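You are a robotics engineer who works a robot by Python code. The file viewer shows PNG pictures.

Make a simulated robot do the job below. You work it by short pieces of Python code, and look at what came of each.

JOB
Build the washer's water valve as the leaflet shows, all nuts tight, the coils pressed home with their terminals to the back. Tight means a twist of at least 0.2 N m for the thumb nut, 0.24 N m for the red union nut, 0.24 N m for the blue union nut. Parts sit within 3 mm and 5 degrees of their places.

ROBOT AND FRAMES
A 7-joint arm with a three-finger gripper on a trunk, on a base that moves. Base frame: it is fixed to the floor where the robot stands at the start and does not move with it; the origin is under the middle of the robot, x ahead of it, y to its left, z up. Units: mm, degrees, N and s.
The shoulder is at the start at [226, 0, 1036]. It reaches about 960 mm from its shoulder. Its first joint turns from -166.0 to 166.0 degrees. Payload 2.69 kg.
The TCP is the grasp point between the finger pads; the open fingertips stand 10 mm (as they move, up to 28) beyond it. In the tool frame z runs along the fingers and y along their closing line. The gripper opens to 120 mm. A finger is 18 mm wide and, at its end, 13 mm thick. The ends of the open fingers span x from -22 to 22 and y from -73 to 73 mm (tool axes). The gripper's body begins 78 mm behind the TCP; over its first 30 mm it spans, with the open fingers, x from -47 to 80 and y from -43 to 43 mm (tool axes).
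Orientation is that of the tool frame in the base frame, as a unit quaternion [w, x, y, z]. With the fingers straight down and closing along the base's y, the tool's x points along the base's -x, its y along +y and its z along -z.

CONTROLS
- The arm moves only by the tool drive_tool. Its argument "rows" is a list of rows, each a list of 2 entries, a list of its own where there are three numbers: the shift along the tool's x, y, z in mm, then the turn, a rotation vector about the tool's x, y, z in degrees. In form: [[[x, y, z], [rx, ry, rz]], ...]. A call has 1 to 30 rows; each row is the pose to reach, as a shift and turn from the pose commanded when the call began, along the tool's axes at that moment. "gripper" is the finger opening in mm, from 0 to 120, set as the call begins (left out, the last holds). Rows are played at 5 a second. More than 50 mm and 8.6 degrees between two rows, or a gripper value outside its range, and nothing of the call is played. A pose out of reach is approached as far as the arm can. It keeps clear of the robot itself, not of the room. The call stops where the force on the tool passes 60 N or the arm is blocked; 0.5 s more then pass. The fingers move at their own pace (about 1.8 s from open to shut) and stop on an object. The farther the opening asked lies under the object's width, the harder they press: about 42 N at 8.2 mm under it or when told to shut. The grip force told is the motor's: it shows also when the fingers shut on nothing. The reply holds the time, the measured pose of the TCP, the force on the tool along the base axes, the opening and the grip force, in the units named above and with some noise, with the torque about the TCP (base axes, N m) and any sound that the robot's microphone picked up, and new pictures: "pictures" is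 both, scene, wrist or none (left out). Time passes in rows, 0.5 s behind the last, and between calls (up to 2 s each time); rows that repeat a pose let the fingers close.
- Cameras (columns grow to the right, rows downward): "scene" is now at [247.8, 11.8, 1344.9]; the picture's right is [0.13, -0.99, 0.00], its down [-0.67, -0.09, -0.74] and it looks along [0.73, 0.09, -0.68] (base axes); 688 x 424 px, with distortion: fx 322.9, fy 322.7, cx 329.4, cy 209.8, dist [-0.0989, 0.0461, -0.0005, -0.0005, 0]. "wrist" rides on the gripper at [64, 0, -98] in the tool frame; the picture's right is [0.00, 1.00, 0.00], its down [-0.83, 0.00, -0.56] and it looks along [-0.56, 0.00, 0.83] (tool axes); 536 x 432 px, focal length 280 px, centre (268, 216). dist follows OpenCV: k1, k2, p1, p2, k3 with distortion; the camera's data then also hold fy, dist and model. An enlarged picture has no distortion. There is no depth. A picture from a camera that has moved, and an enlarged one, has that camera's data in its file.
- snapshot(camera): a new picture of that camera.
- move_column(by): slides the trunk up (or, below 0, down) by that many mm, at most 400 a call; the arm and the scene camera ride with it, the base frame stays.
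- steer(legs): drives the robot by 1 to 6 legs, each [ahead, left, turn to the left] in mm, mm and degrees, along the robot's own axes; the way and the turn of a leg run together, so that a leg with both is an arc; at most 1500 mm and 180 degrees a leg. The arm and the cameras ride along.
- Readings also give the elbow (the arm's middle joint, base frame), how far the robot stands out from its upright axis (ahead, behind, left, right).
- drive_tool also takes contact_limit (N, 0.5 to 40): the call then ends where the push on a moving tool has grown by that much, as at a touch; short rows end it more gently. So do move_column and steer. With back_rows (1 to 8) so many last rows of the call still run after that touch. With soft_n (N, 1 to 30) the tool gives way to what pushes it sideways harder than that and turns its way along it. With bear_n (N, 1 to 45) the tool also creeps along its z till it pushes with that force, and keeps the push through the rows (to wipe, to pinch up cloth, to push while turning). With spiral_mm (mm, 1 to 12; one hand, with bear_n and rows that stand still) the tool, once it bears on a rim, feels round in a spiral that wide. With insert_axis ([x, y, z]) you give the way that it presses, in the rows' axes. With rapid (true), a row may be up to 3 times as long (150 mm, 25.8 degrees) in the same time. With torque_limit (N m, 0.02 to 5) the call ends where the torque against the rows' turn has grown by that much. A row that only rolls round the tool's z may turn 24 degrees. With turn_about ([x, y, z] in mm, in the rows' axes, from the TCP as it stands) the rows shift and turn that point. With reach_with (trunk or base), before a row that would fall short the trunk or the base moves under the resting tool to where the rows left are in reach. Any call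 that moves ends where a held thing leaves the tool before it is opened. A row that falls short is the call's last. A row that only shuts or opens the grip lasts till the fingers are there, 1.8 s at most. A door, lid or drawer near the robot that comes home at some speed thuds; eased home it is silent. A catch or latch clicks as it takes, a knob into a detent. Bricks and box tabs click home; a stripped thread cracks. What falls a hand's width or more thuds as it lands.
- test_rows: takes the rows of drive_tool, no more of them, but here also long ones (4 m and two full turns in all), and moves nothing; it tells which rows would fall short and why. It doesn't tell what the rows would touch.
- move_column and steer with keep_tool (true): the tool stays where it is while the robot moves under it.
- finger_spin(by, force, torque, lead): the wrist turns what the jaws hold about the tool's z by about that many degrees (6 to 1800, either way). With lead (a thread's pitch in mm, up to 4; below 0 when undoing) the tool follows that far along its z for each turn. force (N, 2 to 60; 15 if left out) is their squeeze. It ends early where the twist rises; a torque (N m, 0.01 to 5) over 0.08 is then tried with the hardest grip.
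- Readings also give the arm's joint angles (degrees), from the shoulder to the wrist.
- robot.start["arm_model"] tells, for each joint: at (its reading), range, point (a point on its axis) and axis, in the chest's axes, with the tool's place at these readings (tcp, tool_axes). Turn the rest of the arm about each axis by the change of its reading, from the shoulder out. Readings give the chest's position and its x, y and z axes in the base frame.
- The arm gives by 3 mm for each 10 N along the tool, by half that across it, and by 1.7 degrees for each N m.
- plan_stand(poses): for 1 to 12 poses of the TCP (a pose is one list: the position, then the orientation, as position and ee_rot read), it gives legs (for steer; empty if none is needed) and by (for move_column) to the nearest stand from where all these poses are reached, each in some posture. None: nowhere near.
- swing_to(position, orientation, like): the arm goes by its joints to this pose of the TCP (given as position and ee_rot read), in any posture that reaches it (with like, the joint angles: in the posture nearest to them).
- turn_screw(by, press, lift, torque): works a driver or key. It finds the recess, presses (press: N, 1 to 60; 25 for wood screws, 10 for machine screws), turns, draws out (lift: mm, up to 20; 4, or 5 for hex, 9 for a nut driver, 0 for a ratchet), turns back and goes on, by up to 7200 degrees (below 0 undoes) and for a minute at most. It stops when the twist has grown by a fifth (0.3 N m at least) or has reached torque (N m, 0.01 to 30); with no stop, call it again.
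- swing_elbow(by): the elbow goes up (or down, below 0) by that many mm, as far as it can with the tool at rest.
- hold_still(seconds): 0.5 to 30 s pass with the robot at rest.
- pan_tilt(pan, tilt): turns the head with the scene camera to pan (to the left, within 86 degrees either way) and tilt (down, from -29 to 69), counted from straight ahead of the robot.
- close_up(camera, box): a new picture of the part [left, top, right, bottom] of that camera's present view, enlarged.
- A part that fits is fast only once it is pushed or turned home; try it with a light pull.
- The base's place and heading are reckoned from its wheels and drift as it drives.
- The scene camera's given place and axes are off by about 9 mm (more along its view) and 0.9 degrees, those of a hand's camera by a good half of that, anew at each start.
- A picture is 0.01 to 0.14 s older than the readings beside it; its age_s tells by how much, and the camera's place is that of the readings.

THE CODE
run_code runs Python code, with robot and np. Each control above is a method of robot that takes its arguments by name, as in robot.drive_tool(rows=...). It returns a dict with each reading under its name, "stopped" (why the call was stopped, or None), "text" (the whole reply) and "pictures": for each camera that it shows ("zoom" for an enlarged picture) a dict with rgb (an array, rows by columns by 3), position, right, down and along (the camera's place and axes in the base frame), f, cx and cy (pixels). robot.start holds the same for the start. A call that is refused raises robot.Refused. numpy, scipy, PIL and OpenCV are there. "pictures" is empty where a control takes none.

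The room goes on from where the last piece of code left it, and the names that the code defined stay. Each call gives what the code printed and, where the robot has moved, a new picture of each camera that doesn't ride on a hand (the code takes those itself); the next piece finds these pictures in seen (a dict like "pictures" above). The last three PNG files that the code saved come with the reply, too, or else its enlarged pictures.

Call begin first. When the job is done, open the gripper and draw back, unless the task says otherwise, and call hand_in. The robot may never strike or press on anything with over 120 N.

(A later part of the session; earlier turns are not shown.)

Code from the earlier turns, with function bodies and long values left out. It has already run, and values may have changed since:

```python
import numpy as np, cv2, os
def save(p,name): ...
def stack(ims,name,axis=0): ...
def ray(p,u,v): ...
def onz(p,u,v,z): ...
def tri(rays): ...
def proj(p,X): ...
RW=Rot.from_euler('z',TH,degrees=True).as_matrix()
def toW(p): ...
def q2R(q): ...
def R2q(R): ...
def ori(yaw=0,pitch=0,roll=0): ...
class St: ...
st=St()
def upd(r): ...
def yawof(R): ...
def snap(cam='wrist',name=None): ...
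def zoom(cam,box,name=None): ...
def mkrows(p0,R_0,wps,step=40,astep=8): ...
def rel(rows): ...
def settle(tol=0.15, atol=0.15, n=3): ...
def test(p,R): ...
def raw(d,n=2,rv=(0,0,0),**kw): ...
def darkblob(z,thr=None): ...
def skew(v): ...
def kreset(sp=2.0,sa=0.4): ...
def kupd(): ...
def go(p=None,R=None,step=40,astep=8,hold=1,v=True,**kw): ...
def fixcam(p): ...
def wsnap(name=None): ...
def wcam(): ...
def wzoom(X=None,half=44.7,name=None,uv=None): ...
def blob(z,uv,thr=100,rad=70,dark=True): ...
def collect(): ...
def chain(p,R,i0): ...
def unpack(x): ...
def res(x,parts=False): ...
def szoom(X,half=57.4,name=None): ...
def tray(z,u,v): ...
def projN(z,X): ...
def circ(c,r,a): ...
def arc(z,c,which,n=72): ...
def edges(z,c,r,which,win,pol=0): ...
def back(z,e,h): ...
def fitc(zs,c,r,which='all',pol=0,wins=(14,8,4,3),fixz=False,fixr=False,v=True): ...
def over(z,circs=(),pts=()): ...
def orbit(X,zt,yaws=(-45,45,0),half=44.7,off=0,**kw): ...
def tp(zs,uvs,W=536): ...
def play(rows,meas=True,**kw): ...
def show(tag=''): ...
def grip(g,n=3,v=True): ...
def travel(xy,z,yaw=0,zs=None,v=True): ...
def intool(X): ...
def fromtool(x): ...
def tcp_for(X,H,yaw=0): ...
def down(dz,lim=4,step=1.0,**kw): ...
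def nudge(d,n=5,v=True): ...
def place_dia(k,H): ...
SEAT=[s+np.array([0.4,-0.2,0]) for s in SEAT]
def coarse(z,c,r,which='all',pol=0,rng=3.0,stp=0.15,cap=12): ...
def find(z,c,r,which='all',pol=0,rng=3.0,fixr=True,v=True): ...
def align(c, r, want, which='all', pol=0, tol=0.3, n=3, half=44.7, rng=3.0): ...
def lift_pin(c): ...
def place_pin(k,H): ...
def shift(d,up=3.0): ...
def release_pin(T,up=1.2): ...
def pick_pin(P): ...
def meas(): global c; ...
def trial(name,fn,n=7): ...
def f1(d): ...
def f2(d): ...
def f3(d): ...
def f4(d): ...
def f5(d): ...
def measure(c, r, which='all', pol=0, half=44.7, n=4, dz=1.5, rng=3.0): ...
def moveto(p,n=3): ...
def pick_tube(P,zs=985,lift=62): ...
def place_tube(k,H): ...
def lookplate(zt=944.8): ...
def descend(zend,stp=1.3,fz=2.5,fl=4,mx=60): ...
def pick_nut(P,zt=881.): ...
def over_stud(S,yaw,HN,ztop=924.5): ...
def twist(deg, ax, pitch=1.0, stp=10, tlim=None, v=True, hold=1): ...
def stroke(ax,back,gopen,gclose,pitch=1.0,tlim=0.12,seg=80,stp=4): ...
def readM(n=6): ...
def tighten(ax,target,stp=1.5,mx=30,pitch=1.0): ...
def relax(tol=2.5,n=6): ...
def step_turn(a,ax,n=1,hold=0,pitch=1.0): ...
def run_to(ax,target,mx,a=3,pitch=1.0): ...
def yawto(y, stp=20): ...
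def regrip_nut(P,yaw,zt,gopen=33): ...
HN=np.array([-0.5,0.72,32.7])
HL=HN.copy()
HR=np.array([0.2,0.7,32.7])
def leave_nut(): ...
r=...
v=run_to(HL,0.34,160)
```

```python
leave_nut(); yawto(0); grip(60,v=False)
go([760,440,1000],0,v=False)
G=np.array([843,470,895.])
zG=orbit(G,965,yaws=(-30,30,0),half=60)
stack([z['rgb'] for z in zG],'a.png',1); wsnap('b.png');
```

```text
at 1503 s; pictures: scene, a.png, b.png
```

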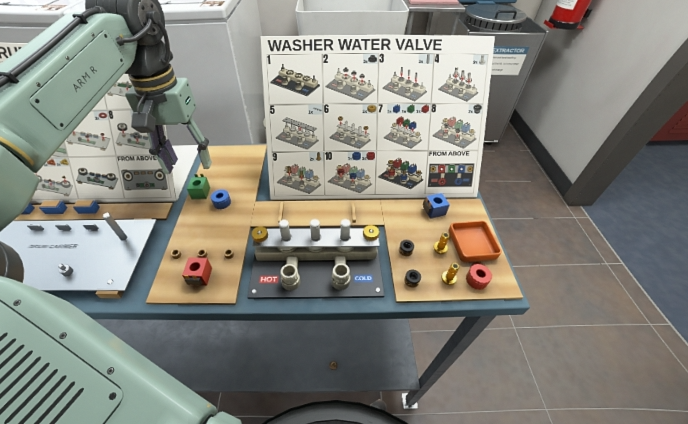

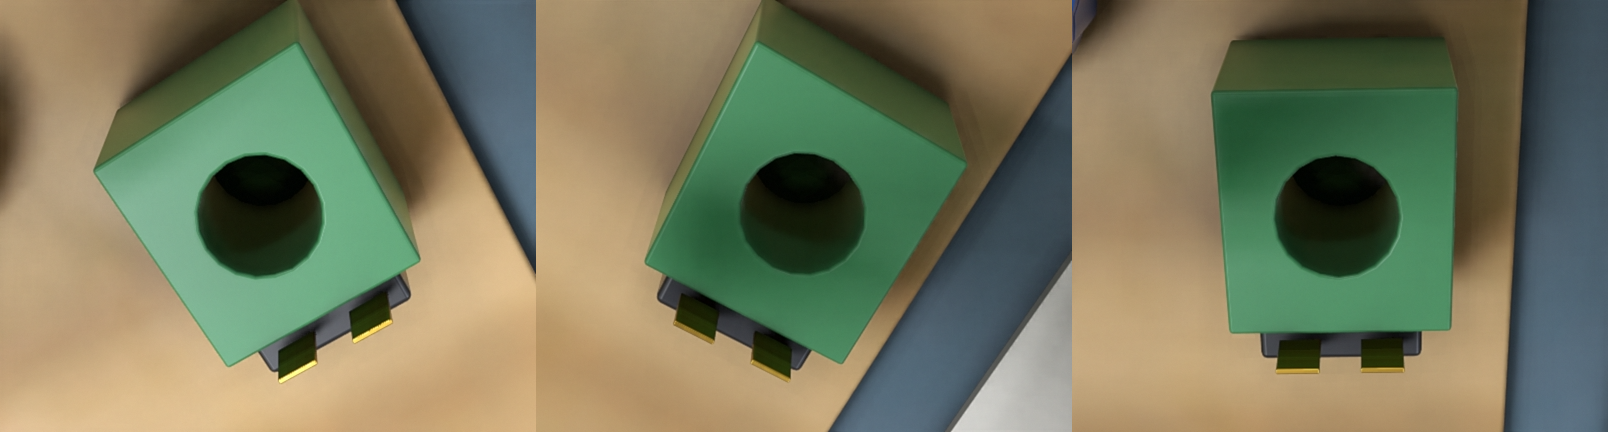

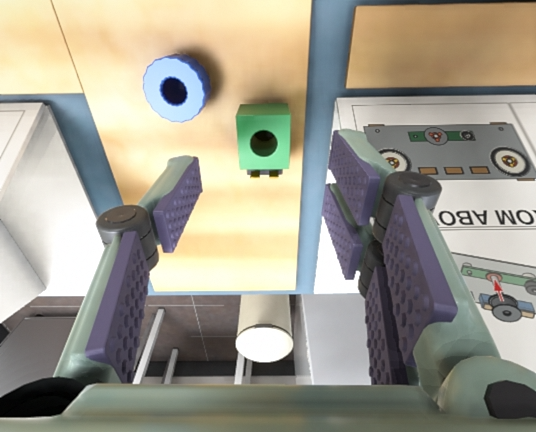

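```python
c=tp(zG,[(260,214),(802,213),(1337,216)]); g=fitc(zG,c,8.2,pol=1,wins=(6,4,3))
z=zG[2]
def quad(z,uv,zt):
    Q=np.array([onz(z,u,v,zt) for u,v in uv]); e1=(Q[1]-Q[0]+Q[2]-Q[3])/2; e2=(Q[3]-Q[0]+Q[2]-Q[1])/2
    print(Q[:,:2].round(1).tolist(),'centre',Q.mean(0),'sides',np.linalg.norm(e1).round(1),np.linalg.norm(e2).round(1),'dir',np.degrees(np.arctan2(e1[1],e1[0])).round(1),np.degrees(np.arctan2(e2[1],e2[0])).round(1)); return Q
Q=quad(z,[(1212-1072,91),(1457-1072,88),(1451-1072,331),(1229-1072,333)],g[2])
for zz in (864,866,868): print(onz(z,1231-1072,41,zz),onz(z,1446-1072,39,zz))
tp(zG,[(372,334),(771,376),(1382,370)])
```

```text
tri [842.27 469.45 896.31] [0.41, 0.18, 0.32]
fit [842.33 469.41 897.23   8.41] n [67, 72, 72] med res 0.13
[[826.2, 453.4], [825.1, 484.7], [858.8, 486.1], [859.8, 454.4]] centre [842.46 469.66 897.23] sides 31.6 33.7 dir 91.9 2.0
[827.27 453.01 864.  ] [826.28 485.38 864.  ]
[826.84 453.2  866.  ] [825.86 485.24 866.  ]
[826.4  453.38 868.  ] [825.43 485.09 868.  ]
tri [861.72 476.17 904.56] [0.26, 0.42, 0.18]
at 1503 s; pictures: none, as the robot has not moved
```

```python
def pick_coil(P,yaw,zt=895.5):
    grip(44,v=False)
    go([P[0],P[1],940],yaw,step=10,hold=2,v=False)
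    z=wzoom(np.r_[P[:2],zt],half=60); c=find(z,np.r_[P[:2],zt],8.45,pol=1,rng=3); ims=[over(z,[c])]
    go([c[0],c[1],916],yaw,step=4,hold=2,contact_limit=4)
    m,z,c=measure(c,8.45,pol=1,half=75); ims.append(over(z,[c]))
    moveto([m[0],m[1],909.3]); h=intool(m); grip(25)
    go(st.cp+[0,0,10],None,step=3,v=False); go(st.cp+[0,0,50],None,step=15,hold=2)
    z=wzoom(fromtool(h),half=75); ct=find(z,fromtool(h),8.45,pol=1,rng=2); print(intool(ct))
    ims.append(over(z,[ct])); stack(ims,'a.png',1); return intool(ct),z
hc,z=pick_coil([842.7,469.5],2.0)
```

```text
fit [843.41 469.26 895.5    8.45] n [72] med res 0.07
go c [843.51 469.26 916.06] p [844.1 469.4 916.5] yaw 1.8 tilt [ 0.2 -0.2] F m[-0.4  0.3  0.1] M [ 0.   -0.01  0.02] gap 43.6 gf 0.1 | 
measure [843.22 469.54 895.5    8.45] sd [0.05 0.03]
grip c [843.22 469.54 909.3 ] p [842.7 469.1 909.6] yaw 2.3 tilt [ 0.2 -0.1] F m[-0.3 -0.1  0. ] M [ 0.01  0.01 -0.02] gap 31.8 gf 31.9 | 
go c [843.29 469.7  969.14] p [844.3 470.1 969.2] yaw 2.3 tilt [ 0.1 -0.1] F m[-0.1 -0.2 -0.4] M [-0.02 -0.02 -0.02] gap 31.8 gf 31.9 | 
fit [843.02 469.77 955.34   8.45] n [58] med res 0.13
[ 0.27  0.08 13.8 ]
at 1515 s; pictures: scene, a.png
```

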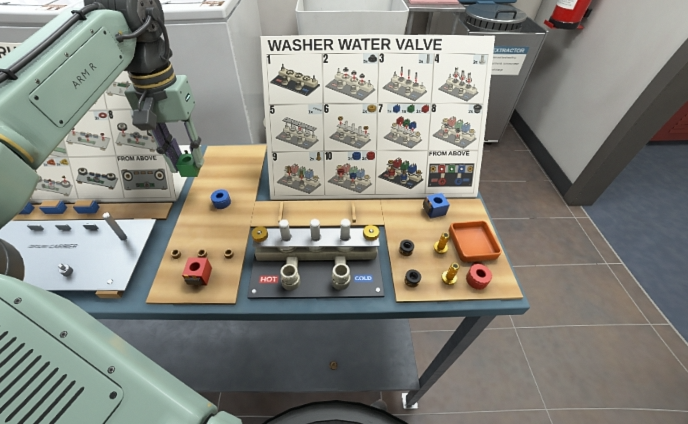

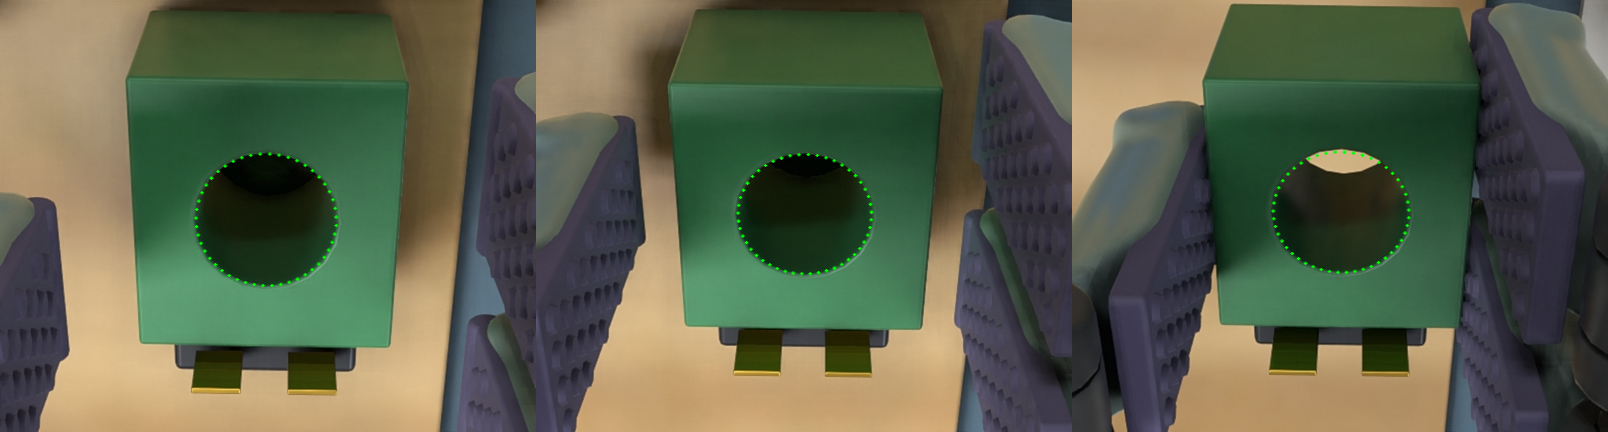

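```python
def place_coil(k,H,yaw,zend=905):
    S=np.r_[SEAT[k][:2],943.8]; R=ori(yaw)
    p=tcp_for(np.r_[S[:2],962],H,yaw)-R[:,0]*24
    travel(p,p[2],yaw,zs=1008,v=False)
    m,z,c=measure(np.r_[S,7.5],7.5,n=5,half=52); ims=[over(z,[c])]
    go(tcp_for(np.r_[m[:2],955],H,yaw),yaw,step=8,v=False); go(tcp_for(np.r_[m[:2],948],H,yaw),yaw,step=4,hold=2)
    F=descend(zend+H[2],stp=1.5,fz=3.5)
    print('bottom',fromtool(H)); z=wzoom(fromtool([0,0,14]),half=80); ims.append(z['rgb']); stack(ims,'a.png',1)
    st.S=snap('scene'); szoom([700,224,920],half=70,name='b.png'); return m
HC=np.array([0.35,0.1,43.8])
go([843,469.6,1008],None,v=False); go([760,430,1008],None,v=False)
m=place_coil(1,HC,2.0)
```

```text
measure [700.55 223.12 943.8    7.5 ] sd [0.47 0.03]
go c [700.82 223.04 991.79] p [700.3 223.  991.6] yaw 1.7 tilt [-0.2 -0.2] F m[-0.2 -0.  -0.9] M [-0.01  0.02  0.02] gap 31.8 gf 32.0 | 
990.3:[-0.2  0.2 -0.8] 988.8:[-0.   0.1 -0.9] 987.3:[-0.3 -0.1 -0.7] 985.8:[ 0.2  0.2 -0.7] 984.3:[ 0.2  0.2 -0.9] 982.8:[ 0.1 -0.2 -0.6] 981.3:[-0.   0.1 -0.6] 979.8:[-0.1  0.1 -0.9] 978.3:[-0.3  0.  -1.1] 976.8:[ 0.  -0.2 -0.6] 975.3:[ 0.1  0.3 -0.8] 973.8:[ 0.  -0.2 -1. ] 972.3:[ 0.1 -0.  -0.7] 970.8:[-0.1  0.1 -0.8] 969.3:[ 0.   0.  -0.8] 967.8:[ 0.3 -0.1 -0.6] 966.3:[ 0.2  0.2 -1. ] 964.8:[ 0.4  0.3 -0.8] 963.3:[ 0.1 -0.1 -1. ] 961.8:[-0.1 -0.1 -0.7] 960.3:[-0.1  0.2 -0.7] 958.8:[ 0.1  0.4 -0.7] 957.3:[-0.1  0.2 -0.7] 955.8:[ 0.  -0.  -0.8] 954.3:[ 0.2 -0.3 -0.8] 952.8:[-0.2 -0.2 -1. ] 951.3:[ 0.1  0.  -0.9] 949.8:[-1.2  2.   4.2] M [-0.03 -0.01 -0.02]
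bottom [700.46 223.13 905.99]
at 1566 s; pictures: scene, a.png, b.png
```

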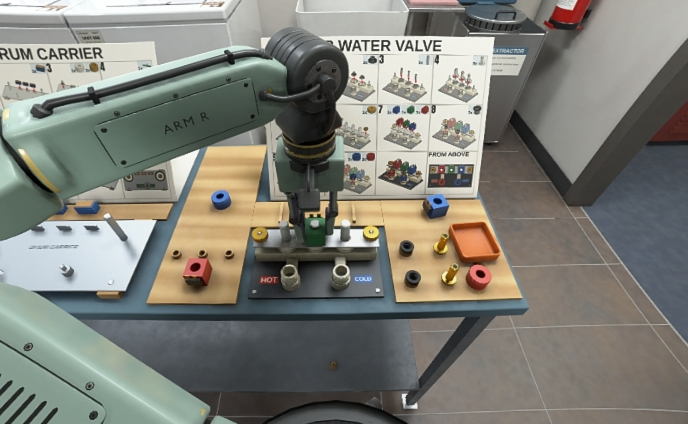

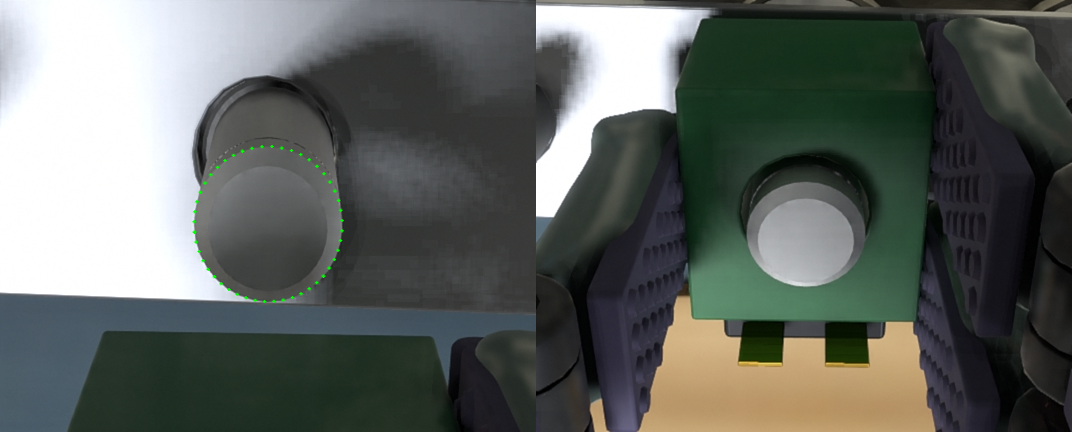

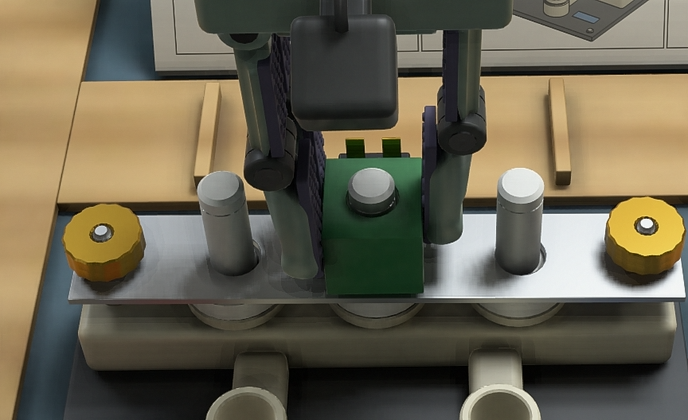

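```python
def sounds(r): return [l for l in r['text'].split('\n') if not any(l.startswith(k) for k in('clock','position','ee_rot','contact_force','moment','finger_gap','grip_force','joint angles','elbow','trunk','robot x','stands out','chest','head pan','joints allow','mean force'))]
def nudge(d,n=5,v=True):
    r=play([(st.cp+np.array(d,float),st.cR.copy())]*n,meas=False); st.tp=st.cp.copy(); s=sounds(r)
    r=upd(robot.hold_still(seconds=0.8)); st.Fm=RW.T@np.array(st.r['mean force']); s+=sounds(r); st.snd=s
    if v or s: print('nudge c',st.cp,'p',st.p.round(1),'Fm',st.Fm.round(1),'M',st.M,'gap',st.gap,s or '')
    return st.Fm
def press(fmax,stp=1.2,mx=12):
    for i in range(mx):
        F=nudge([0,0,-stp],n=3)
        if F[2]>fmax: break
    return F
grip(20)
zb=wzoom(fromtool([0,0,10]),half=50)
F=press(24)
za=wzoom(fromtool([0,0,10]),half=50); stack([zb['rgb'],za['rgb']],'a.png',1)
```

```text
grip c [700.82 223.04 949.79] p [701.5 221.9 951.2] yaw 1.7 tilt [0. 0.] F m[-0.5  2.9  5.4] M [-0.    0.03 -0.04] gap 31.8 gf 41.4 | 
nudge c [700.82 223.04 948.59] p [701.5 221.9 951.2] Fm [0.1 0.8 7.4] M [ 0.02  0.05 -0.02] gap 31.8 
nudge c [700.82 223.04 947.39] p [701.5 221.9 951.2] Fm [-0.3  3.4  9.9] M [-0.01  0.02 -0.05] gap 31.8 
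nudge c [700.82 223.04 946.19] p [701.5 222.  951.2] Fm [-0.3  1.2 12.2] M [-0.04  0.04 -0.04] gap 31.8 
nudge c [700.82 223.04 944.99] p [701.4 221.9 951.2] Fm [-0.3  0.8 14.7] M [ 0.    0.05 -0.03] gap 31.8 
nudge c [700.82 223.04 943.79] p [701.4 221.9 951.2] Fm [-0.1  1.1 16.9] M [-0.05  0.02 -0.01] gap 31.8 
nudge c [700.82 223.04 942.59] p [701.4 221.9 951.2] Fm [-0.3  1.6 21.9] M [-0.05  0.02 -0.03] gap 31.8 
nudge c [700.82 223.04 941.39] p [701.3 221.9 951.2] Fm [-0.4  1.6 24.2] M [-0.07  0.04 -0.06] gap 31.8
at 1578 s; pictures: scene, a.png
```

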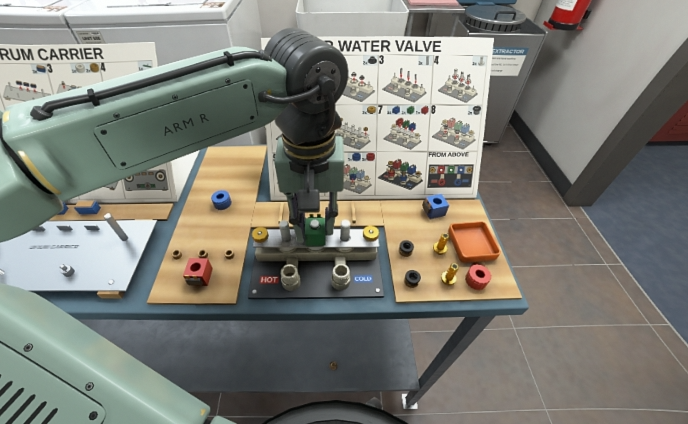

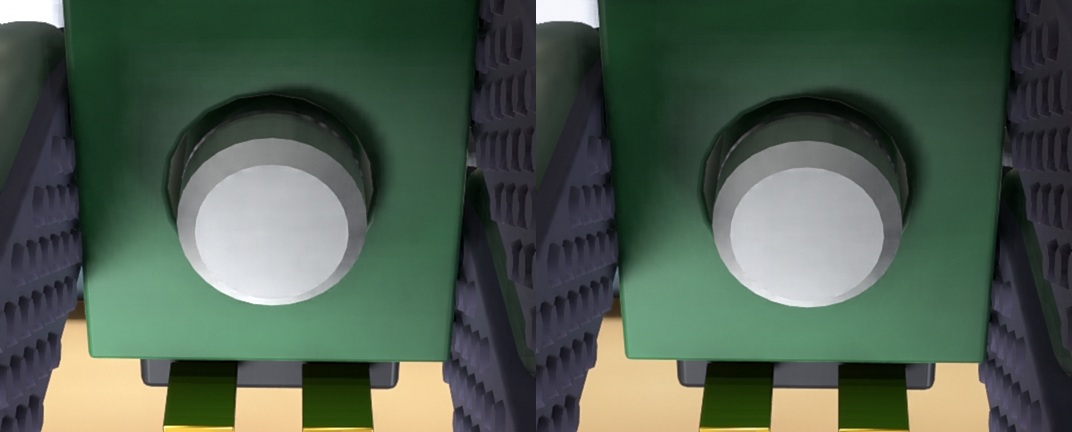

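```python
def unload():
    moveto(st.cp+[0,0,st.Fm[2]*0.33-0.5]); return nudge([0,0,0])
def pulltest(lim=-4,mx=6):
    for i in range(mx):
        F=nudge([0,0,1.1],n=3)
        if F[2]<lim: break
    return F
unload(); F=pulltest()
za=wzoom(fromtool([0,0,10]),half=50,name='a.png')
```

```text
nudge c [700.82 223.04 948.87] p [701.4 221.9 951.2] Fm [-0.1  3.6  7.2] M [-0.05 -0.09 -0.08] gap 31.8 
nudge c [700.82 223.04 949.97] p [701.4 221.9 951.2] Fm [-0.2  3.1  5.1] M [-0.02 -0.09 -0.07] gap 31.8 
nudge c [700.82 223.04 951.07] p [701.4 222.1 951.4] Fm [-0.4  2.8  0. ] M [-0.21 -0.19 -0.03] gap 31.8 
nudge c [700.82 223.04 952.17] p [701.4 222.1 951.4] Fm [-0.4  2.8  0.1] M [-0.08 -0.12  0.02] gap 31.8 
nudge c [700.82 223.04 953.27] p [701.4 222.1 951.4] Fm [-0.5  3.3 -5.8] M [-0.04 -0.1  -0.05] gap 31.8
at 1587 s; pictures: scene, a.png
```

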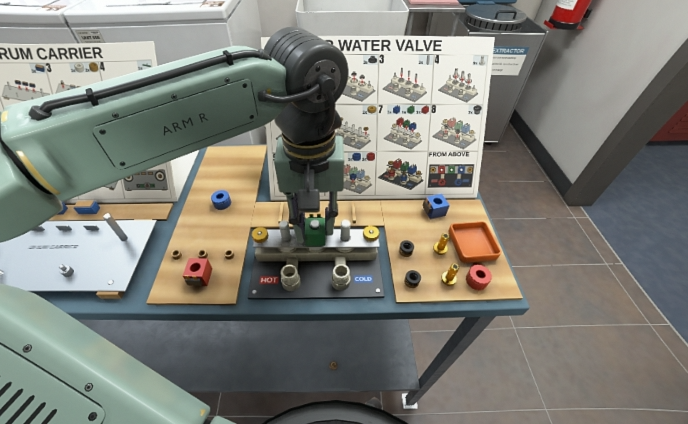

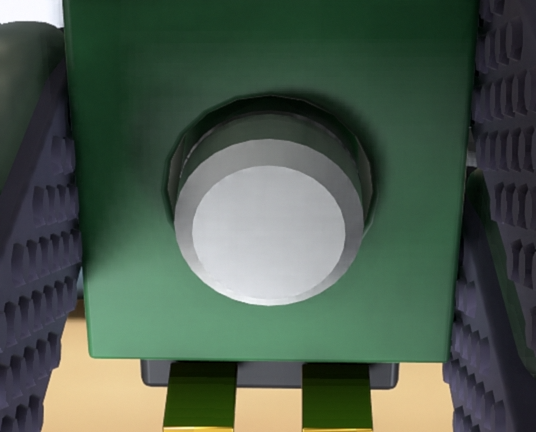

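```python
nudge([0,0,-2.0]); nudge([0,0,-1.5]); grip(40)
go(st.cp+[0,0,30],None,step=6,v=False); go([700,223,1000],None,v=False)
z=wzoom([700,223,930],half=70,name='b.png')
travel([655,421],965,0,zs=1000); grip(60,v=False)
RC=np.array([649,421,895.5]); z=wzoom(RC,half=60); c=find(z,RC,8.45,pol=1,rng=5); save({'rgb':over(z,[c])},'a.png'); zR=z; cRed=c
print(test([650,421,909],-178))
```

```text
nudge c [700.82 223.04 951.27] p [701.4 222.  951.4] Fm [-0.8  4.2 -0.6] M [ 0.   -0.03  0.02] gap 31.8 
nudge c [700.82 223.04 949.77] p [701.5 222.1 951.4] Fm [-1.1  4.2  4.5] M [-0.04 -0.   -0.05] gap 31.8 
grip c [700.82 223.04 949.77] p [701.4 223.6 953.4] yaw 1.8 tilt [0. 0.] F m[-0.   0.1  0.2] M [-0.   -0.02 -0.01] gap 40.0 gf 0.0 | 
go c [655.14 421.06 964.96] p [655.8 421.4 964.7] yaw -0.0 tilt [-0.   0.1] F m[ 0.1  0.1 -0.3] M [-0.03  0.03  0.  ] gap 40.0 gf 0.1 | 
fit [647.65 415.15 895.5    8.45] n [24] med res 0.15
every row is in reach
at 1600 s; pictures: scene, b.png, a.png
```

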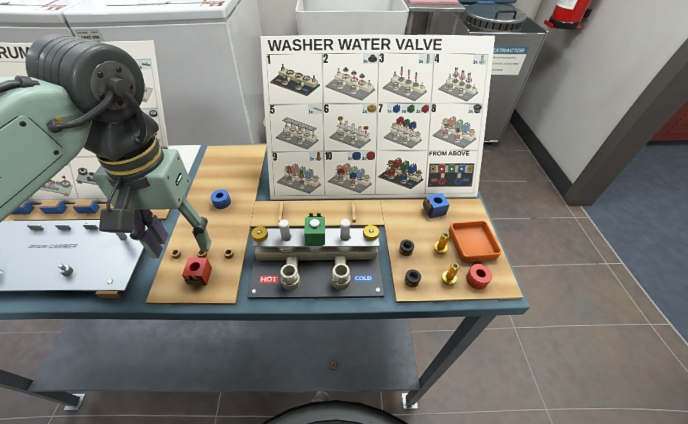

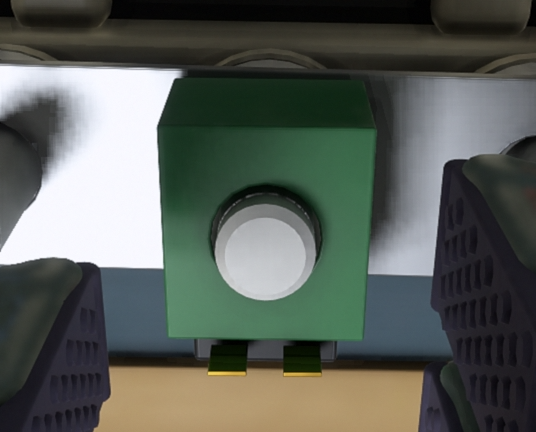

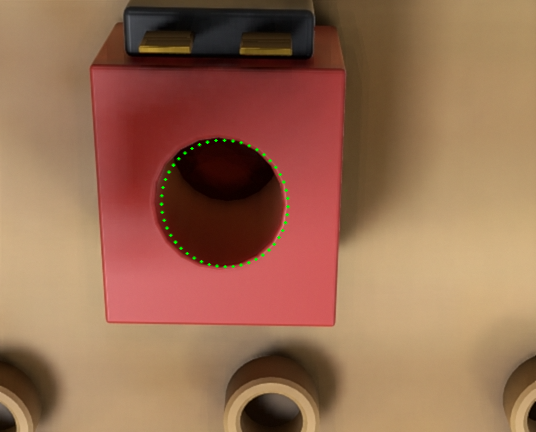

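```python
Q=quad(zR,[(91,66),(345,69),(335,325),(106,322)],895.5)
cen=Q.mean(0); yR=np.degrees(np.arctan2(*( (Q[3]-Q[0]+Q[2]-Q[1])[[1,0]])))
go([cen[0],cen[1],975],0,v=False); yawto(yR-180); print(st.q)
hc,z=pick_coil(cen,yR-180)
```

```text
[[630.5, 398.5], [630.2, 430.4], [664.3, 430.7], [664.5, 398.4]] centre [647.39 414.49 895.5 ] sides 32.1 34.0 dir 90.5 0.1
[-100.2  102.6   68.4  121.6 -112.4 -101.2  154.1]
fit [646.98 415.09 895.5    8.45] n [72] med res 0.06
go c [647.01 414.96 916.08] p [647.4 413.9 916.7] yaw -179.6 tilt [-0.1  0.1] F m[0.3 0.1 0.2] M [-0.03  0.01 -0.01] gap 44.0 gf 0.1 | 
measure [647.3  414.57 895.5    8.45] sd [0.11 0.03]
grip c [647.3  414.57 909.3 ] p [647.2 414.8 907.8] yaw -179.6 tilt [-0.1  0.1] F m[-0.2  0.2  0. ] M [-0.04 -0.01  0.01] gap 32.1 gf 32.4 | 
go c [647.23 414.62 969.3 ] p [647.9 414.9 969.3] yaw -179.6 tilt [-0.1  0.1] F m[-0.5 -0.  -0.4] M [-0.02 -0.02  0.  ] gap 32.1 gf 32.3 | 
fit [646.47 414.69 955.5    8.45] n [53] med res 0.12
[-0.76 -0.07 13.8 ]
at 1615 s; pictures: scene, a.png
```

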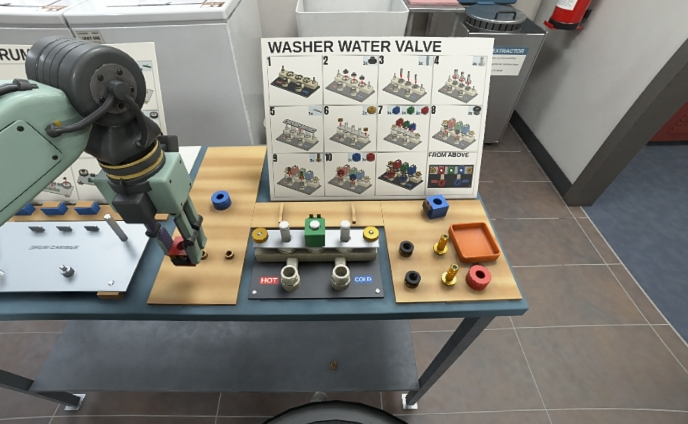

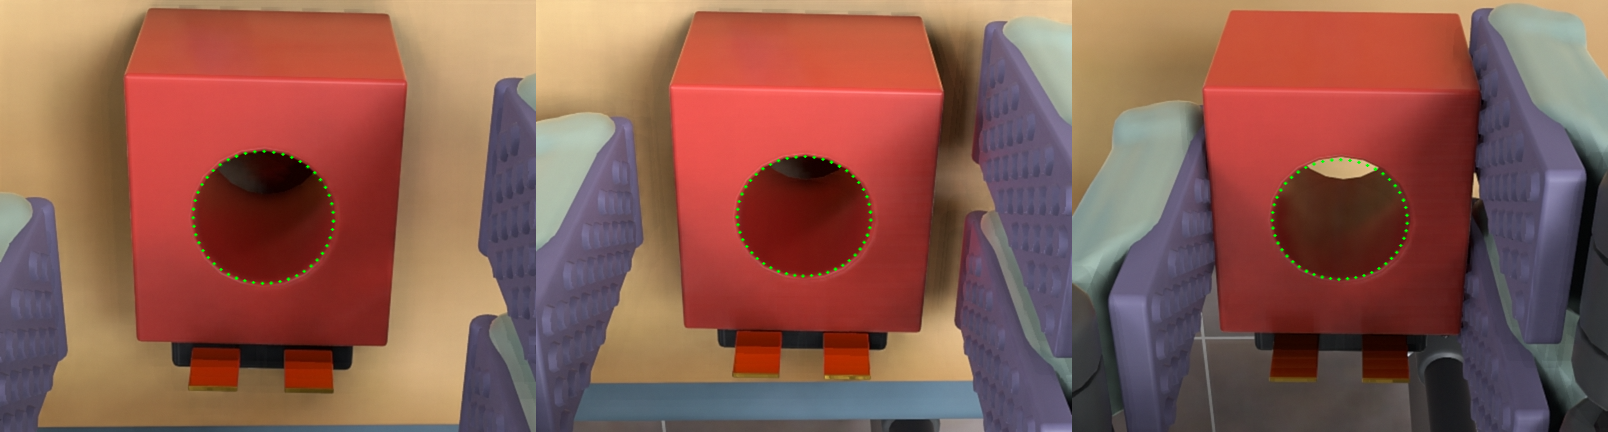

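```python
go([650,415,1008],None,v=False); yawto(2.0); print(st.q)
HC=np.array([-0.6,0.0,43.8])
m=place_coil(0,HC,2.0)
```

```text
[-102.   110.8   68.1  118.5 -118.8  -97.9  -24.7]
measure [699.08 271.76 943.8    7.5 ] sd [0.08 0.29]
go c [698.53 271.72 991.82] p [699.  271.6 992. ] yaw 1.9 tilt [0.1 0.1] F m[-0.1 -0.3 -1.3] M [ 0.02 -0.03  0.06] gap 32.1 gf 31.9 | 
nudge c [698.53 271.72 949.82] p [698.5 272.  950.8] Fm [-0.4 -0.2  3.8] M [-0.06 -0.02  0.01] gap 32.1 ['heard: snap']
990.3:[-0.2 -0.4 -0.8] 988.8:[ 0.2  0.1 -1. ] 987.3:[ 0.1 -0.2 -1. ] 985.8:[ 0.1  0.4 -0.5] 984.3:[-0.1 -0.1 -1.2] 982.8:[ 0.4 -0.  -0.9] 981.3:[ 0.  -0.1 -0.9] 979.8:[-0.2 -0.3 -0.9] 978.3:[-0.1 -0.2 -0.6] 976.8:[-0.   0.1 -1. ] 975.3:[-0.1 -0.3 -1. ] 973.8:[-0.   0.3 -0.7] 972.3:[ 0.1 -0.  -1.3] 970.8:[ 0.   0.1 -0.6] 969.3:[-0.3 -0.  -1. ] 967.8:[ 0.  -0.1 -1. ] 966.3:[ 0.1 -0.2 -1.1] 964.8:[ 0.  -0.3 -0.9] 963.3:[-0.4  0.  -1.1] 961.8:[ 0.1  0.1 -0.7] 960.3:[-0.3 -0.  -0.6] 958.8:[ 0.1  0.  -0.9] 957.3:[-0.2  0.2 -1.1] 955.8:[ 0.1 -0.2 -0.7] 954.3:[-0.3 -0.3 -0.8] 952.8:[-0.1  0.1 -1.4] 951.3:[ 0.   0.1 -0.7] 949.8:[-0.4 -0.2  3.8] M [-0.06 -0.02  0.01]
bottom [699.13 271.75 906.02]
at 1667 s; pictures: scene, a.png, b.png
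```

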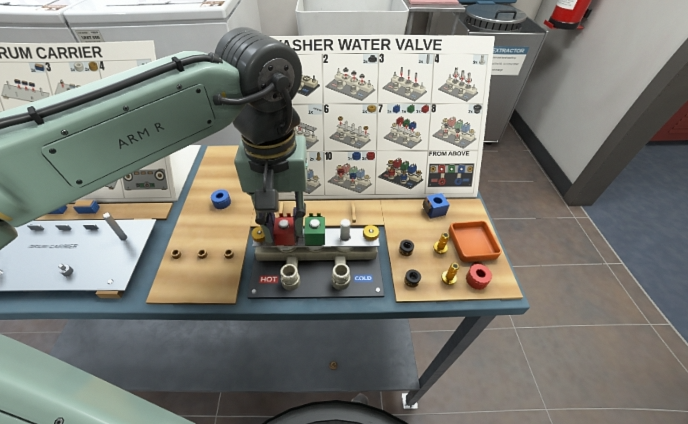

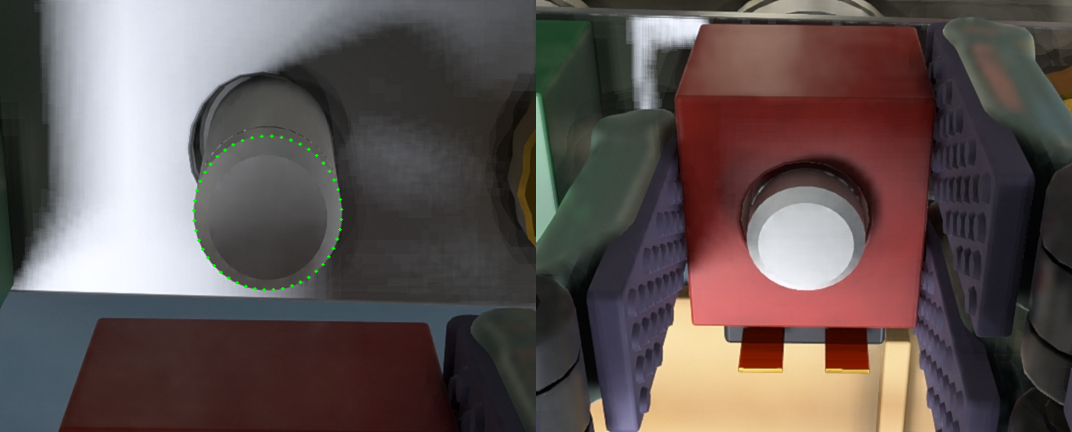

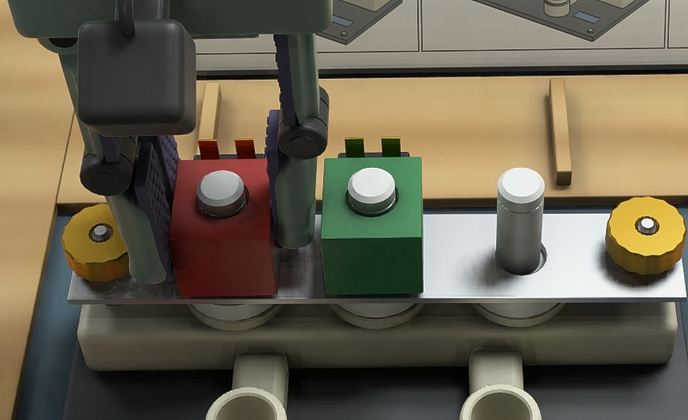

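```python
def finish_coil():
    F=press(12); unload(); F=pulltest(-3.5); print('pull',F)
    nudge([0,0,F[2]*0.33]); grip(36)
    go(st.cp+[0,0,16],None,step=3,v=False,contact_limit=6); go([st.cp[0],st.cp[1],1000],None,step=10,v=False)
finish_coil()
travel([785,0],975,0,zs=1000); grip(60,v=False)
BC=np.array([797,0,895.5]); z=wzoom(BC,half=70); c=find(z,BC,8.45,pol=1,rng=6); save({'rgb':over(z,[c])},'a.png'); zB=z; wB=wsnap('b.png')
```

```text
nudge c [698.53 271.72 948.62] p [698.5 272.  950.8] Fm [-0.   0.6  7.3] M [-0.06  0.01 -0.04] gap 32.1 
nudge c [698.53 271.72 947.42] p [698.5 272.  950.8] Fm [-0.5  0.4  9.6] M [-0.07 -0.01  0.  ] gap 32.1 
nudge c [698.53 271.72 946.22] p [698.5 272.  950.8] Fm [-0.3  0.7 12. ] M [-0.07  0.01 -0.07] gap 32.1 
nudge c [698.53 271.72 945.02] p [698.4 271.9 950.8] Fm [-0.6  0.7 14.6] M [-0.01  0.01 -0.05] gap 32.1 
nudge c [698.53 271.72 949.33] p [698.5 272.  950.8] Fm [-0.9  0.3  4.4] M [-0.04 -0.03 -0.02] gap 32.1 
nudge c [698.53 271.72 950.43] p [698.5 272.  950.8] Fm [-0.   0.2  2.4] M [-0.05 -0.05  0.02] gap 32.1 
nudge c [698.53 271.72 951.53] p [698.5 272.  950.8] Fm [-0.1  0.2 -0.2] M [-0.02 -0.05 -0.06] gap 32.1 
nudge c [698.53 271.72 952.63] p [698.5 272.  950.8] Fm [-0.4 -0.1 -3.1] M [-0.03 -0.07 -0.01] gap 32.1 
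nudge c [698.53 271.72 953.73] p [700.  271.1 954.1] Fm [-0.1  0.1 -0.8] M [-0.05 -0.02  0.02] gap 32.1 ['heard: pop']
nudge c [698.53 271.72 954.83] p [700.  271.1 954.1] Fm [ 0.  -0.1 -0.7] M [ 0.   -0.03  0.01] gap 32.1 
nudge c [698.53 271.72 955.93] p [698.8 270.9 956. ] Fm [-0.2 -0.  -1.1] M [ 0.02 -0.02 -0.03] gap 32.1 
pull [-0.24 -0.02 -1.08]
nudge c [698.53 271.72 955.57] p [698.8 270.9 956. ] Fm [ 0.  -0.1 -0.8] M [ 0.01 -0.03  0.02] gap 32.1 
grip c [698.53 271.72 955.57] p [698.8 270.9 955.9] yaw 1.9 tilt [-0.   0.1] F m[-0.1  0.1  0. ] M [-0.03  0.01  0.  ] gap 36.5 gf 0.0 | 
go c [785.04   0.   975.24] p [785.2  -0.  976. ] yaw -0.0 tilt [ 0.1 -0.1] F m[ 0.2  0.2 -0.4] M [ 0.01  0.   -0.03] gap 36.5 gf 0.0 | 
fit [798.13  -0.79 895.5    8.45] n [72] med res 0.11
at 1695 s; pictures: scene, a.png, b.png
```

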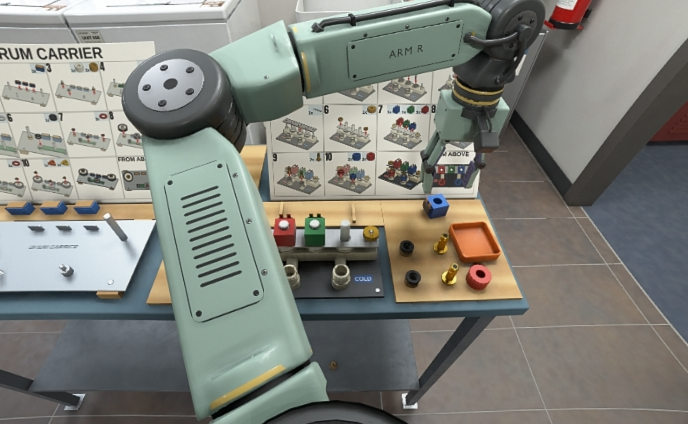

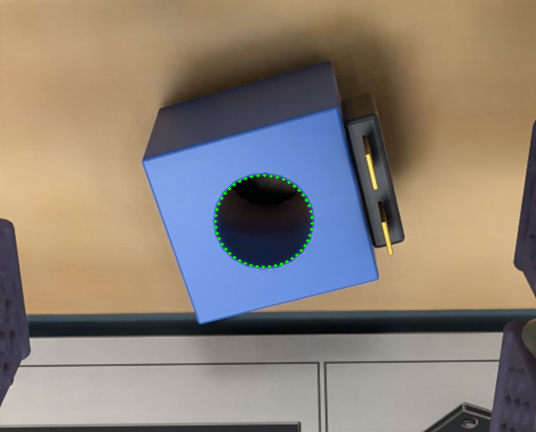

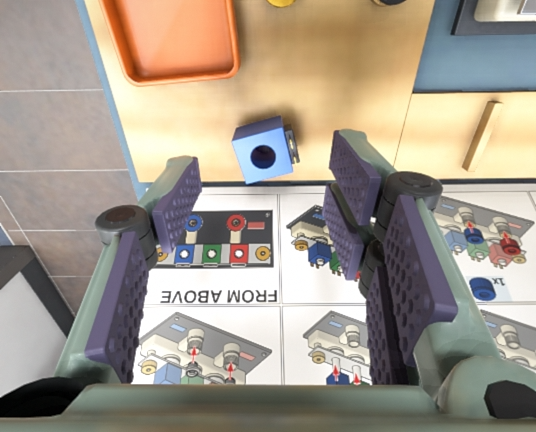

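```python
QB=quad(zB,[(143,161),(339,106),(378,279),(200,324)],895.5)
travel([698.7,271.7],985,2.0,zs=1000); grip(22,v=False)
z=wzoom([698.7,271.7,937],half=75); m,z,c=measure(np.r_[698.9,271.7,943.8,7.5],7.5,n=3,half=75); save({'rgb':over(z,[c])},'a.png'); zR2=z
st.S=snap('scene'); szoom([700,224,920],half=70,name='b.png');
```

```text
[[787.7, -21.3], [777.7, 11.4], [808.5, 20.0], [818.3, -12.3]] centre [798.08  -0.56 895.5 ] sides 33.9 32.0 dir 106.9 16.0
go c [698.84 271.72 985.06] p [699.6 271.8 985.4] yaw 2.2 tilt [ 0.  -0.1] F m[ 0.3  0.1 -0.8] M [-0.04  0.04  0.01] gap 60.4 gf 0.1 | 
measure [697.73 272.44 943.8    7.5 ] sd [0.04 0.01]
at 1702 s; pictures: scene, a.png, b.png
```

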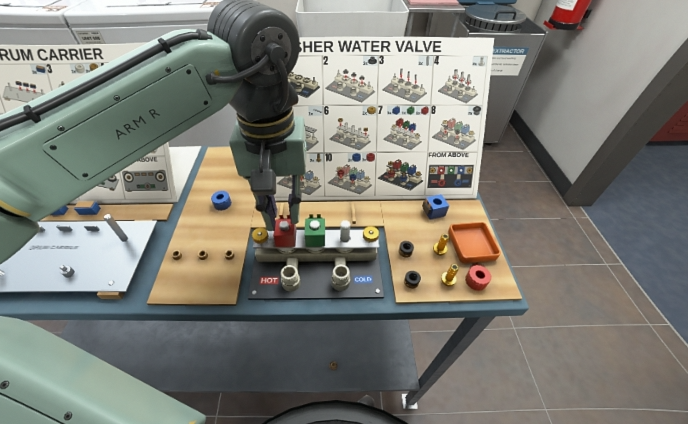

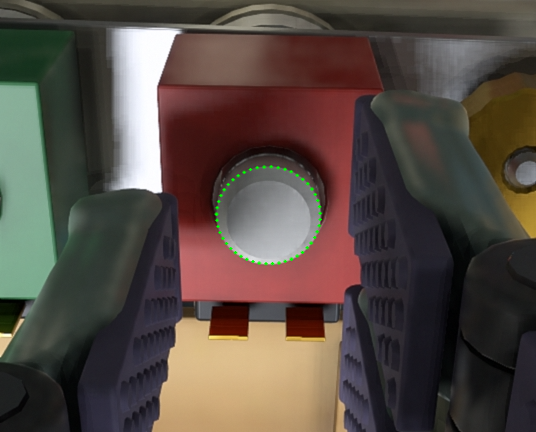

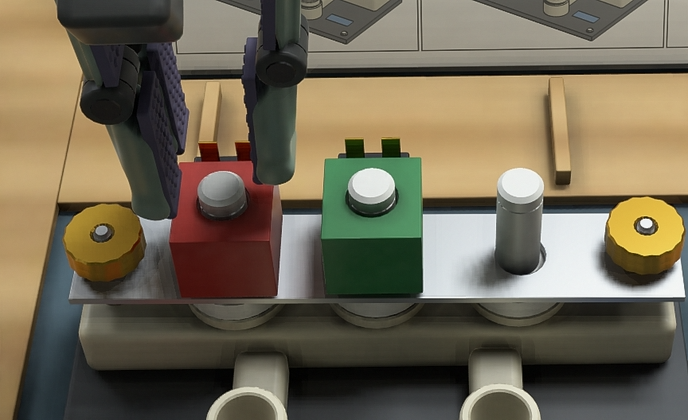

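```python
go([696.3,272.3,968],2.0,step=3,hold=2,contact_limit=4)
heard=False
for i in range(14):
    F=nudge([0,0,-1.1],n=3); heard|=any('snap' in s for s in st.snd)
    if F[2]>12: break
print(heard)
z=wzoom([698.7,271.7,937],half=75,name='a.png')
go(st.cp+[0,0,12],None,step=4); go([st.cp[0],st.cp[1],1000],None,step=10,v=False)
```

```text
go c [696.36 272.24 967.83] p [696.7 271.9 966.9] yaw 2.2 tilt [ 0.  -0.1] F m[-0.1  0.2 -0.2] M [0.04 0.   0.02] gap 22.5 gf 0.0 | 
nudge c [696.36 272.24 966.73] p [698.4 272.2 967.9] Fm [ 0.4 -0.  -0.1] M [ 0.03 -0.01  0.  ] gap 22.5 
nudge c [696.36 272.24 965.63] p [697.7 273.6 965.6] Fm [-0.2  0.2  0.1] M [ 0.03 -0.01 -0.02] gap 22.5 
nudge c [696.36 272.24 964.53] p [696.7 272.3 966.1] Fm [ 0.  -0.3  3.6] M [-0.03 -0.01  0.04] gap 22.5 ['heard: snap']
nudge c [696.36 272.24 963.43] p [696.6 272.4 966.2] Fm [ 2.5 -2.   7.5] M [-0.01 -0.04 -0.02] gap 22.3 
nudge c [696.36 272.24 962.33] p [696.7 272.3 966.1] Fm [ 0.5 -0.2  9.5] M [ 0.03  0.02 -0.03] gap 22.3 
nudge c [696.36 272.24 961.23] p [696.6 272.3 966.1] Fm [ 2.9  0.3 12.3] M [ 0.07 -0.04 -0.08] gap 22.3 
True
go c [696.35 272.37 973.2 ] p [696.4 273.2 973. ] yaw 2.3 tilt [ 0.  -0.1] F [ 0.2 -0.3 -0.3] M [ 0.02 -0.    0.01] gap 22.3 gf 0.1 |
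at 1714 s; pictures: scene, a.png
```

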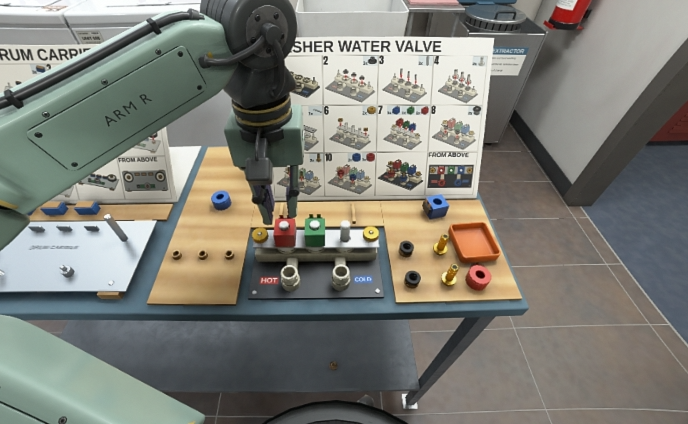

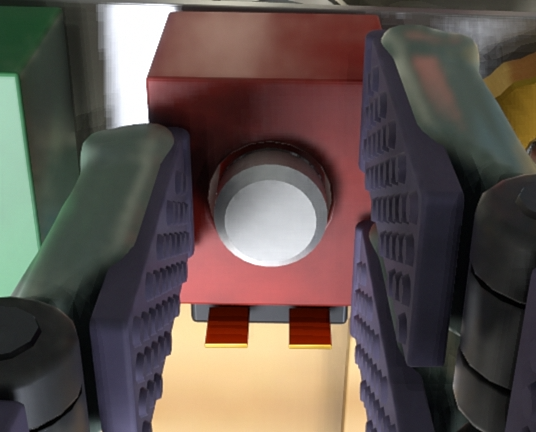

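```python
def press_top(k,yaw=2.0):
    grip(22,v=False); travel(SEAT[k][:2],985,yaw,zs=992,v=False)
    m,z,c=measure(np.r_[SEAT[k][:2],943.8,7.5],7.5,n=3,half=60)
    go([m[0]-2,m[1],968],yaw,step=3,hold=2,contact_limit=4,v=False)
    for i in range(14):
        F=nudge([0,0,-1.1],n=3)
        if F[2]>10: break
    go(st.cp+[0,0,12],None,step=4,v=False); go([st.cp[0],st.cp[1],995],None,step=10,v=False)
press_top(1)
grip(44,v=False); travel([798,-0.6],975,0,zs=995,v=False); yawto(-73.5)
hc,z=pick_coil([798.1,-0.6],-73.5)
```

```text
measure [701.07 223.48 943.8    7.5 ] sd [0.08 0.15]
nudge c [699.06 223.37 966.76] p [699.8 223.3 967. ] Fm [0.1 0.  0. ] M [0.01 0.03 0.03] gap 22.3 
nudge c [699.06 223.37 965.66] p [699.9 223.3 966.8] Fm [0.7 0.2 2.4] M [ 0.05 -0.02 -0.02] gap 22.3 
nudge c [699.06 223.37 964.56] p [699.8 223.3 966.8] Fm [0.5 0.3 5.2] M [ 0.01  0.03 -0.01] gap 22.3 
nudge c [699.06 223.37 963.46] p [699.8 223.3 966.8] Fm [0.3 0.1 7.4] M [0.05 0.01 0.03] gap 22.3 
nudge c [699.06 223.37 962.36] p [699.9 223.4 966.7] Fm [ 0.9 -2.   9.9] M [0.01 0.03 0.02] gap 22.3 
nudge c [699.06 223.37 961.26] p [699.8 223.3 966.7] Fm [ 0.6 -0.  12.6] M [ 0.07  0.02 -0.03] gap 22.3 
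fit [797.52  -1.25 895.5    8.45] n [67] med res 0.18
go c [797.39  -1.13 915.96] p [796.4  -0.1 915.8] yaw -73.4 tilt [-0.3 -0.1] F m[ 0.4 -0.2 -0. ] M [0.03 0.04 0.  ] gap 44.6 gf 0.0 | 
measure [798.36  -0.77 895.5    8.45] sd [0.45 0.55]
grip c [798.36  -0.77 909.3 ] p [798.1  -1.5 907.1] yaw -73.4 tilt [-0.2 -0.2] F m[-0.5  0.3 -0.4] M [ 0.   -0.01 -0.02] gap 32.0 gf 31.7 | 
go c [798.31  -0.71 969.3 ] p [798.1  -0.5 969.2] yaw -73.4 tilt [-0.2 -0.2] F m[-0.   0.3 -0.6] M [-0.03 -0.01  0.  ] gap 32.0 gf 32.1 | 
fit [798.31  -0.66 955.5    8.45] n [56] med res 0.09
[ 0.05  0.02 13.8 ]
at 1749 s; pictures: scene, a.png
```

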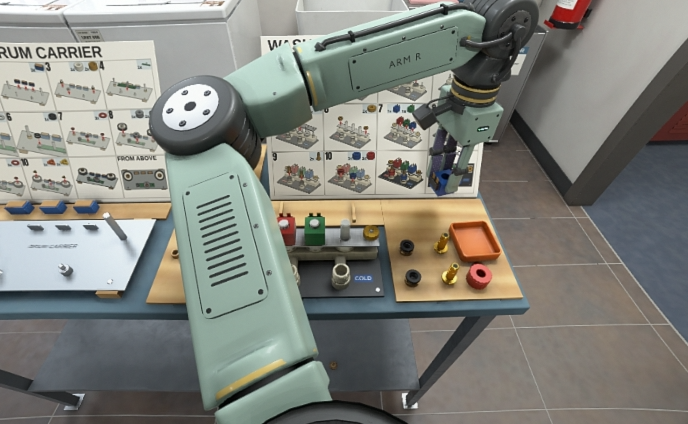

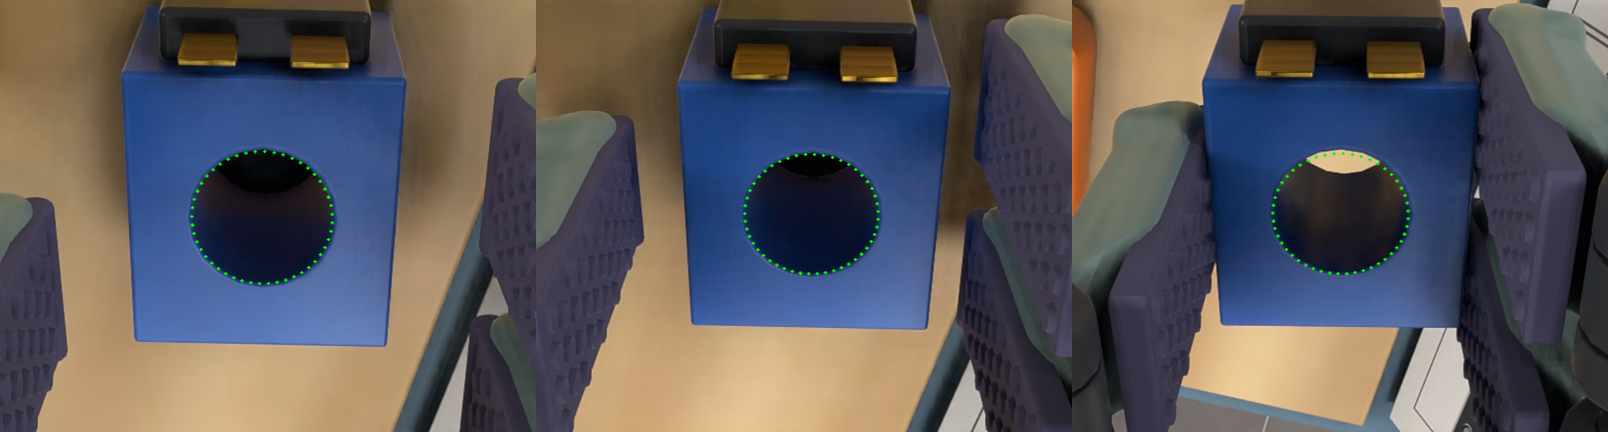

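```python
go([790,0,1010],None,v=False); go([705,130,1010],None,v=False); yawto(-178); print(st.q)
def place_coil(k,H,yaw,zend=905,off=24):
    S=np.r_[SEAT[k][:2],943.8]; R=ori(yaw)
    p=tcp_for(np.r_[S[:2],962],H,yaw)-R[:,0]*off
    travel(p,p[2],yaw,zs=1008,v=False)
    m,z,c=measure(np.r_[S,7.5],7.5,n=5,half=52); ims=[over(z,[c])]
    go(tcp_for(np.r_[m[:2],955],H,yaw),yaw,step=8,v=False); go(tcp_for(np.r_[m[:2],948],H,yaw),yaw,step=4,hold=2)
    F=descend(zend+H[2],stp=1.5,fz=3.0)
    print('bottom',fromtool(H)); z=wzoom(fromtool([0,0,14]),half=80); ims.append(z['rgb']); stack(ims,'a.png',1)
    st.S=snap('scene'); szoom([700,224,920],half=70,name='b.png'); return m
HC=np.array([0.15,0.0,43.8])
m=place_coil(2,HC,-178,off=30)
```

```text
[ -55.4  106.9   64.9  120.6 -117.8 -101.5  105.9]
measure [700.36 175.63 943.8    7.5 ] sd [0.2  0.05]
go c [700.18 175.55 991.77] p [700.  174.8 991.5] yaw -177.8 tilt [-0.1 -0. ] F m[-0.2  0.1 -0.8] M [-0.02 -0.03  0.  ] gap 32.0 gf 31.4 | 
nudge c [700.18 175.55 949.77] p [701.  174.5 952.6] Fm [ 1.1 -0.6  4. ] M [ 0.1   0.02 -0.01] gap 32.0 ['heard: snap']
990.3:[ 0.1  0.1 -0.8] 988.8:[-0.3  0.  -0.9] 987.3:[-0.1 -0.  -1. ] 985.8:[ 0.2 -0.1 -0.9] 984.3:[-0.2  0.2 -1. ] 982.8:[-0.2 -0.1 -0.9] 981.3:[-0.1  0.  -0.6] 979.8:[-0.2 -0.  -1. ] 978.3:[ 0.1 -0.1 -0.4] 976.8:[-0.1 -0.2 -1. ] 975.3:[ 0.1 -0.  -1. ] 973.8:[ 0.2 -0.3 -0.9] 972.3:[-0.1 -0.  -0.9] 970.8:[-0.1 -0.  -0.8] 969.3:[-0.2 -0.2 -0.6] 967.8:[ 0.1 -0.  -1. ] 966.3:[-0.1  0.2 -0.7] 964.8:[ 0.4  0.1 -0.8] 963.3:[-0.1 -0.4 -0.9] 961.8:[-0.  -0.1 -0.5] 960.3:[ 0.1 -0.  -0.8] 958.8:[ 0.1  0.1 -0.6] 957.3:[-0.  -0.1 -0.8] 955.8:[-0.2 -0.2 -0.6] 954.3:[ 0.3  0.1 -0.7] 952.8:[-0.1  0.  -0.8] 951.3:[-0.1 -0.2 -0.6] 949.8:[ 1.1 -0.6  4. ] M [ 0.1   0.02 -0.01]
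bottom [700.33 175.55 905.97]
at 1802 s; pictures: scene, a.png, b.png
```

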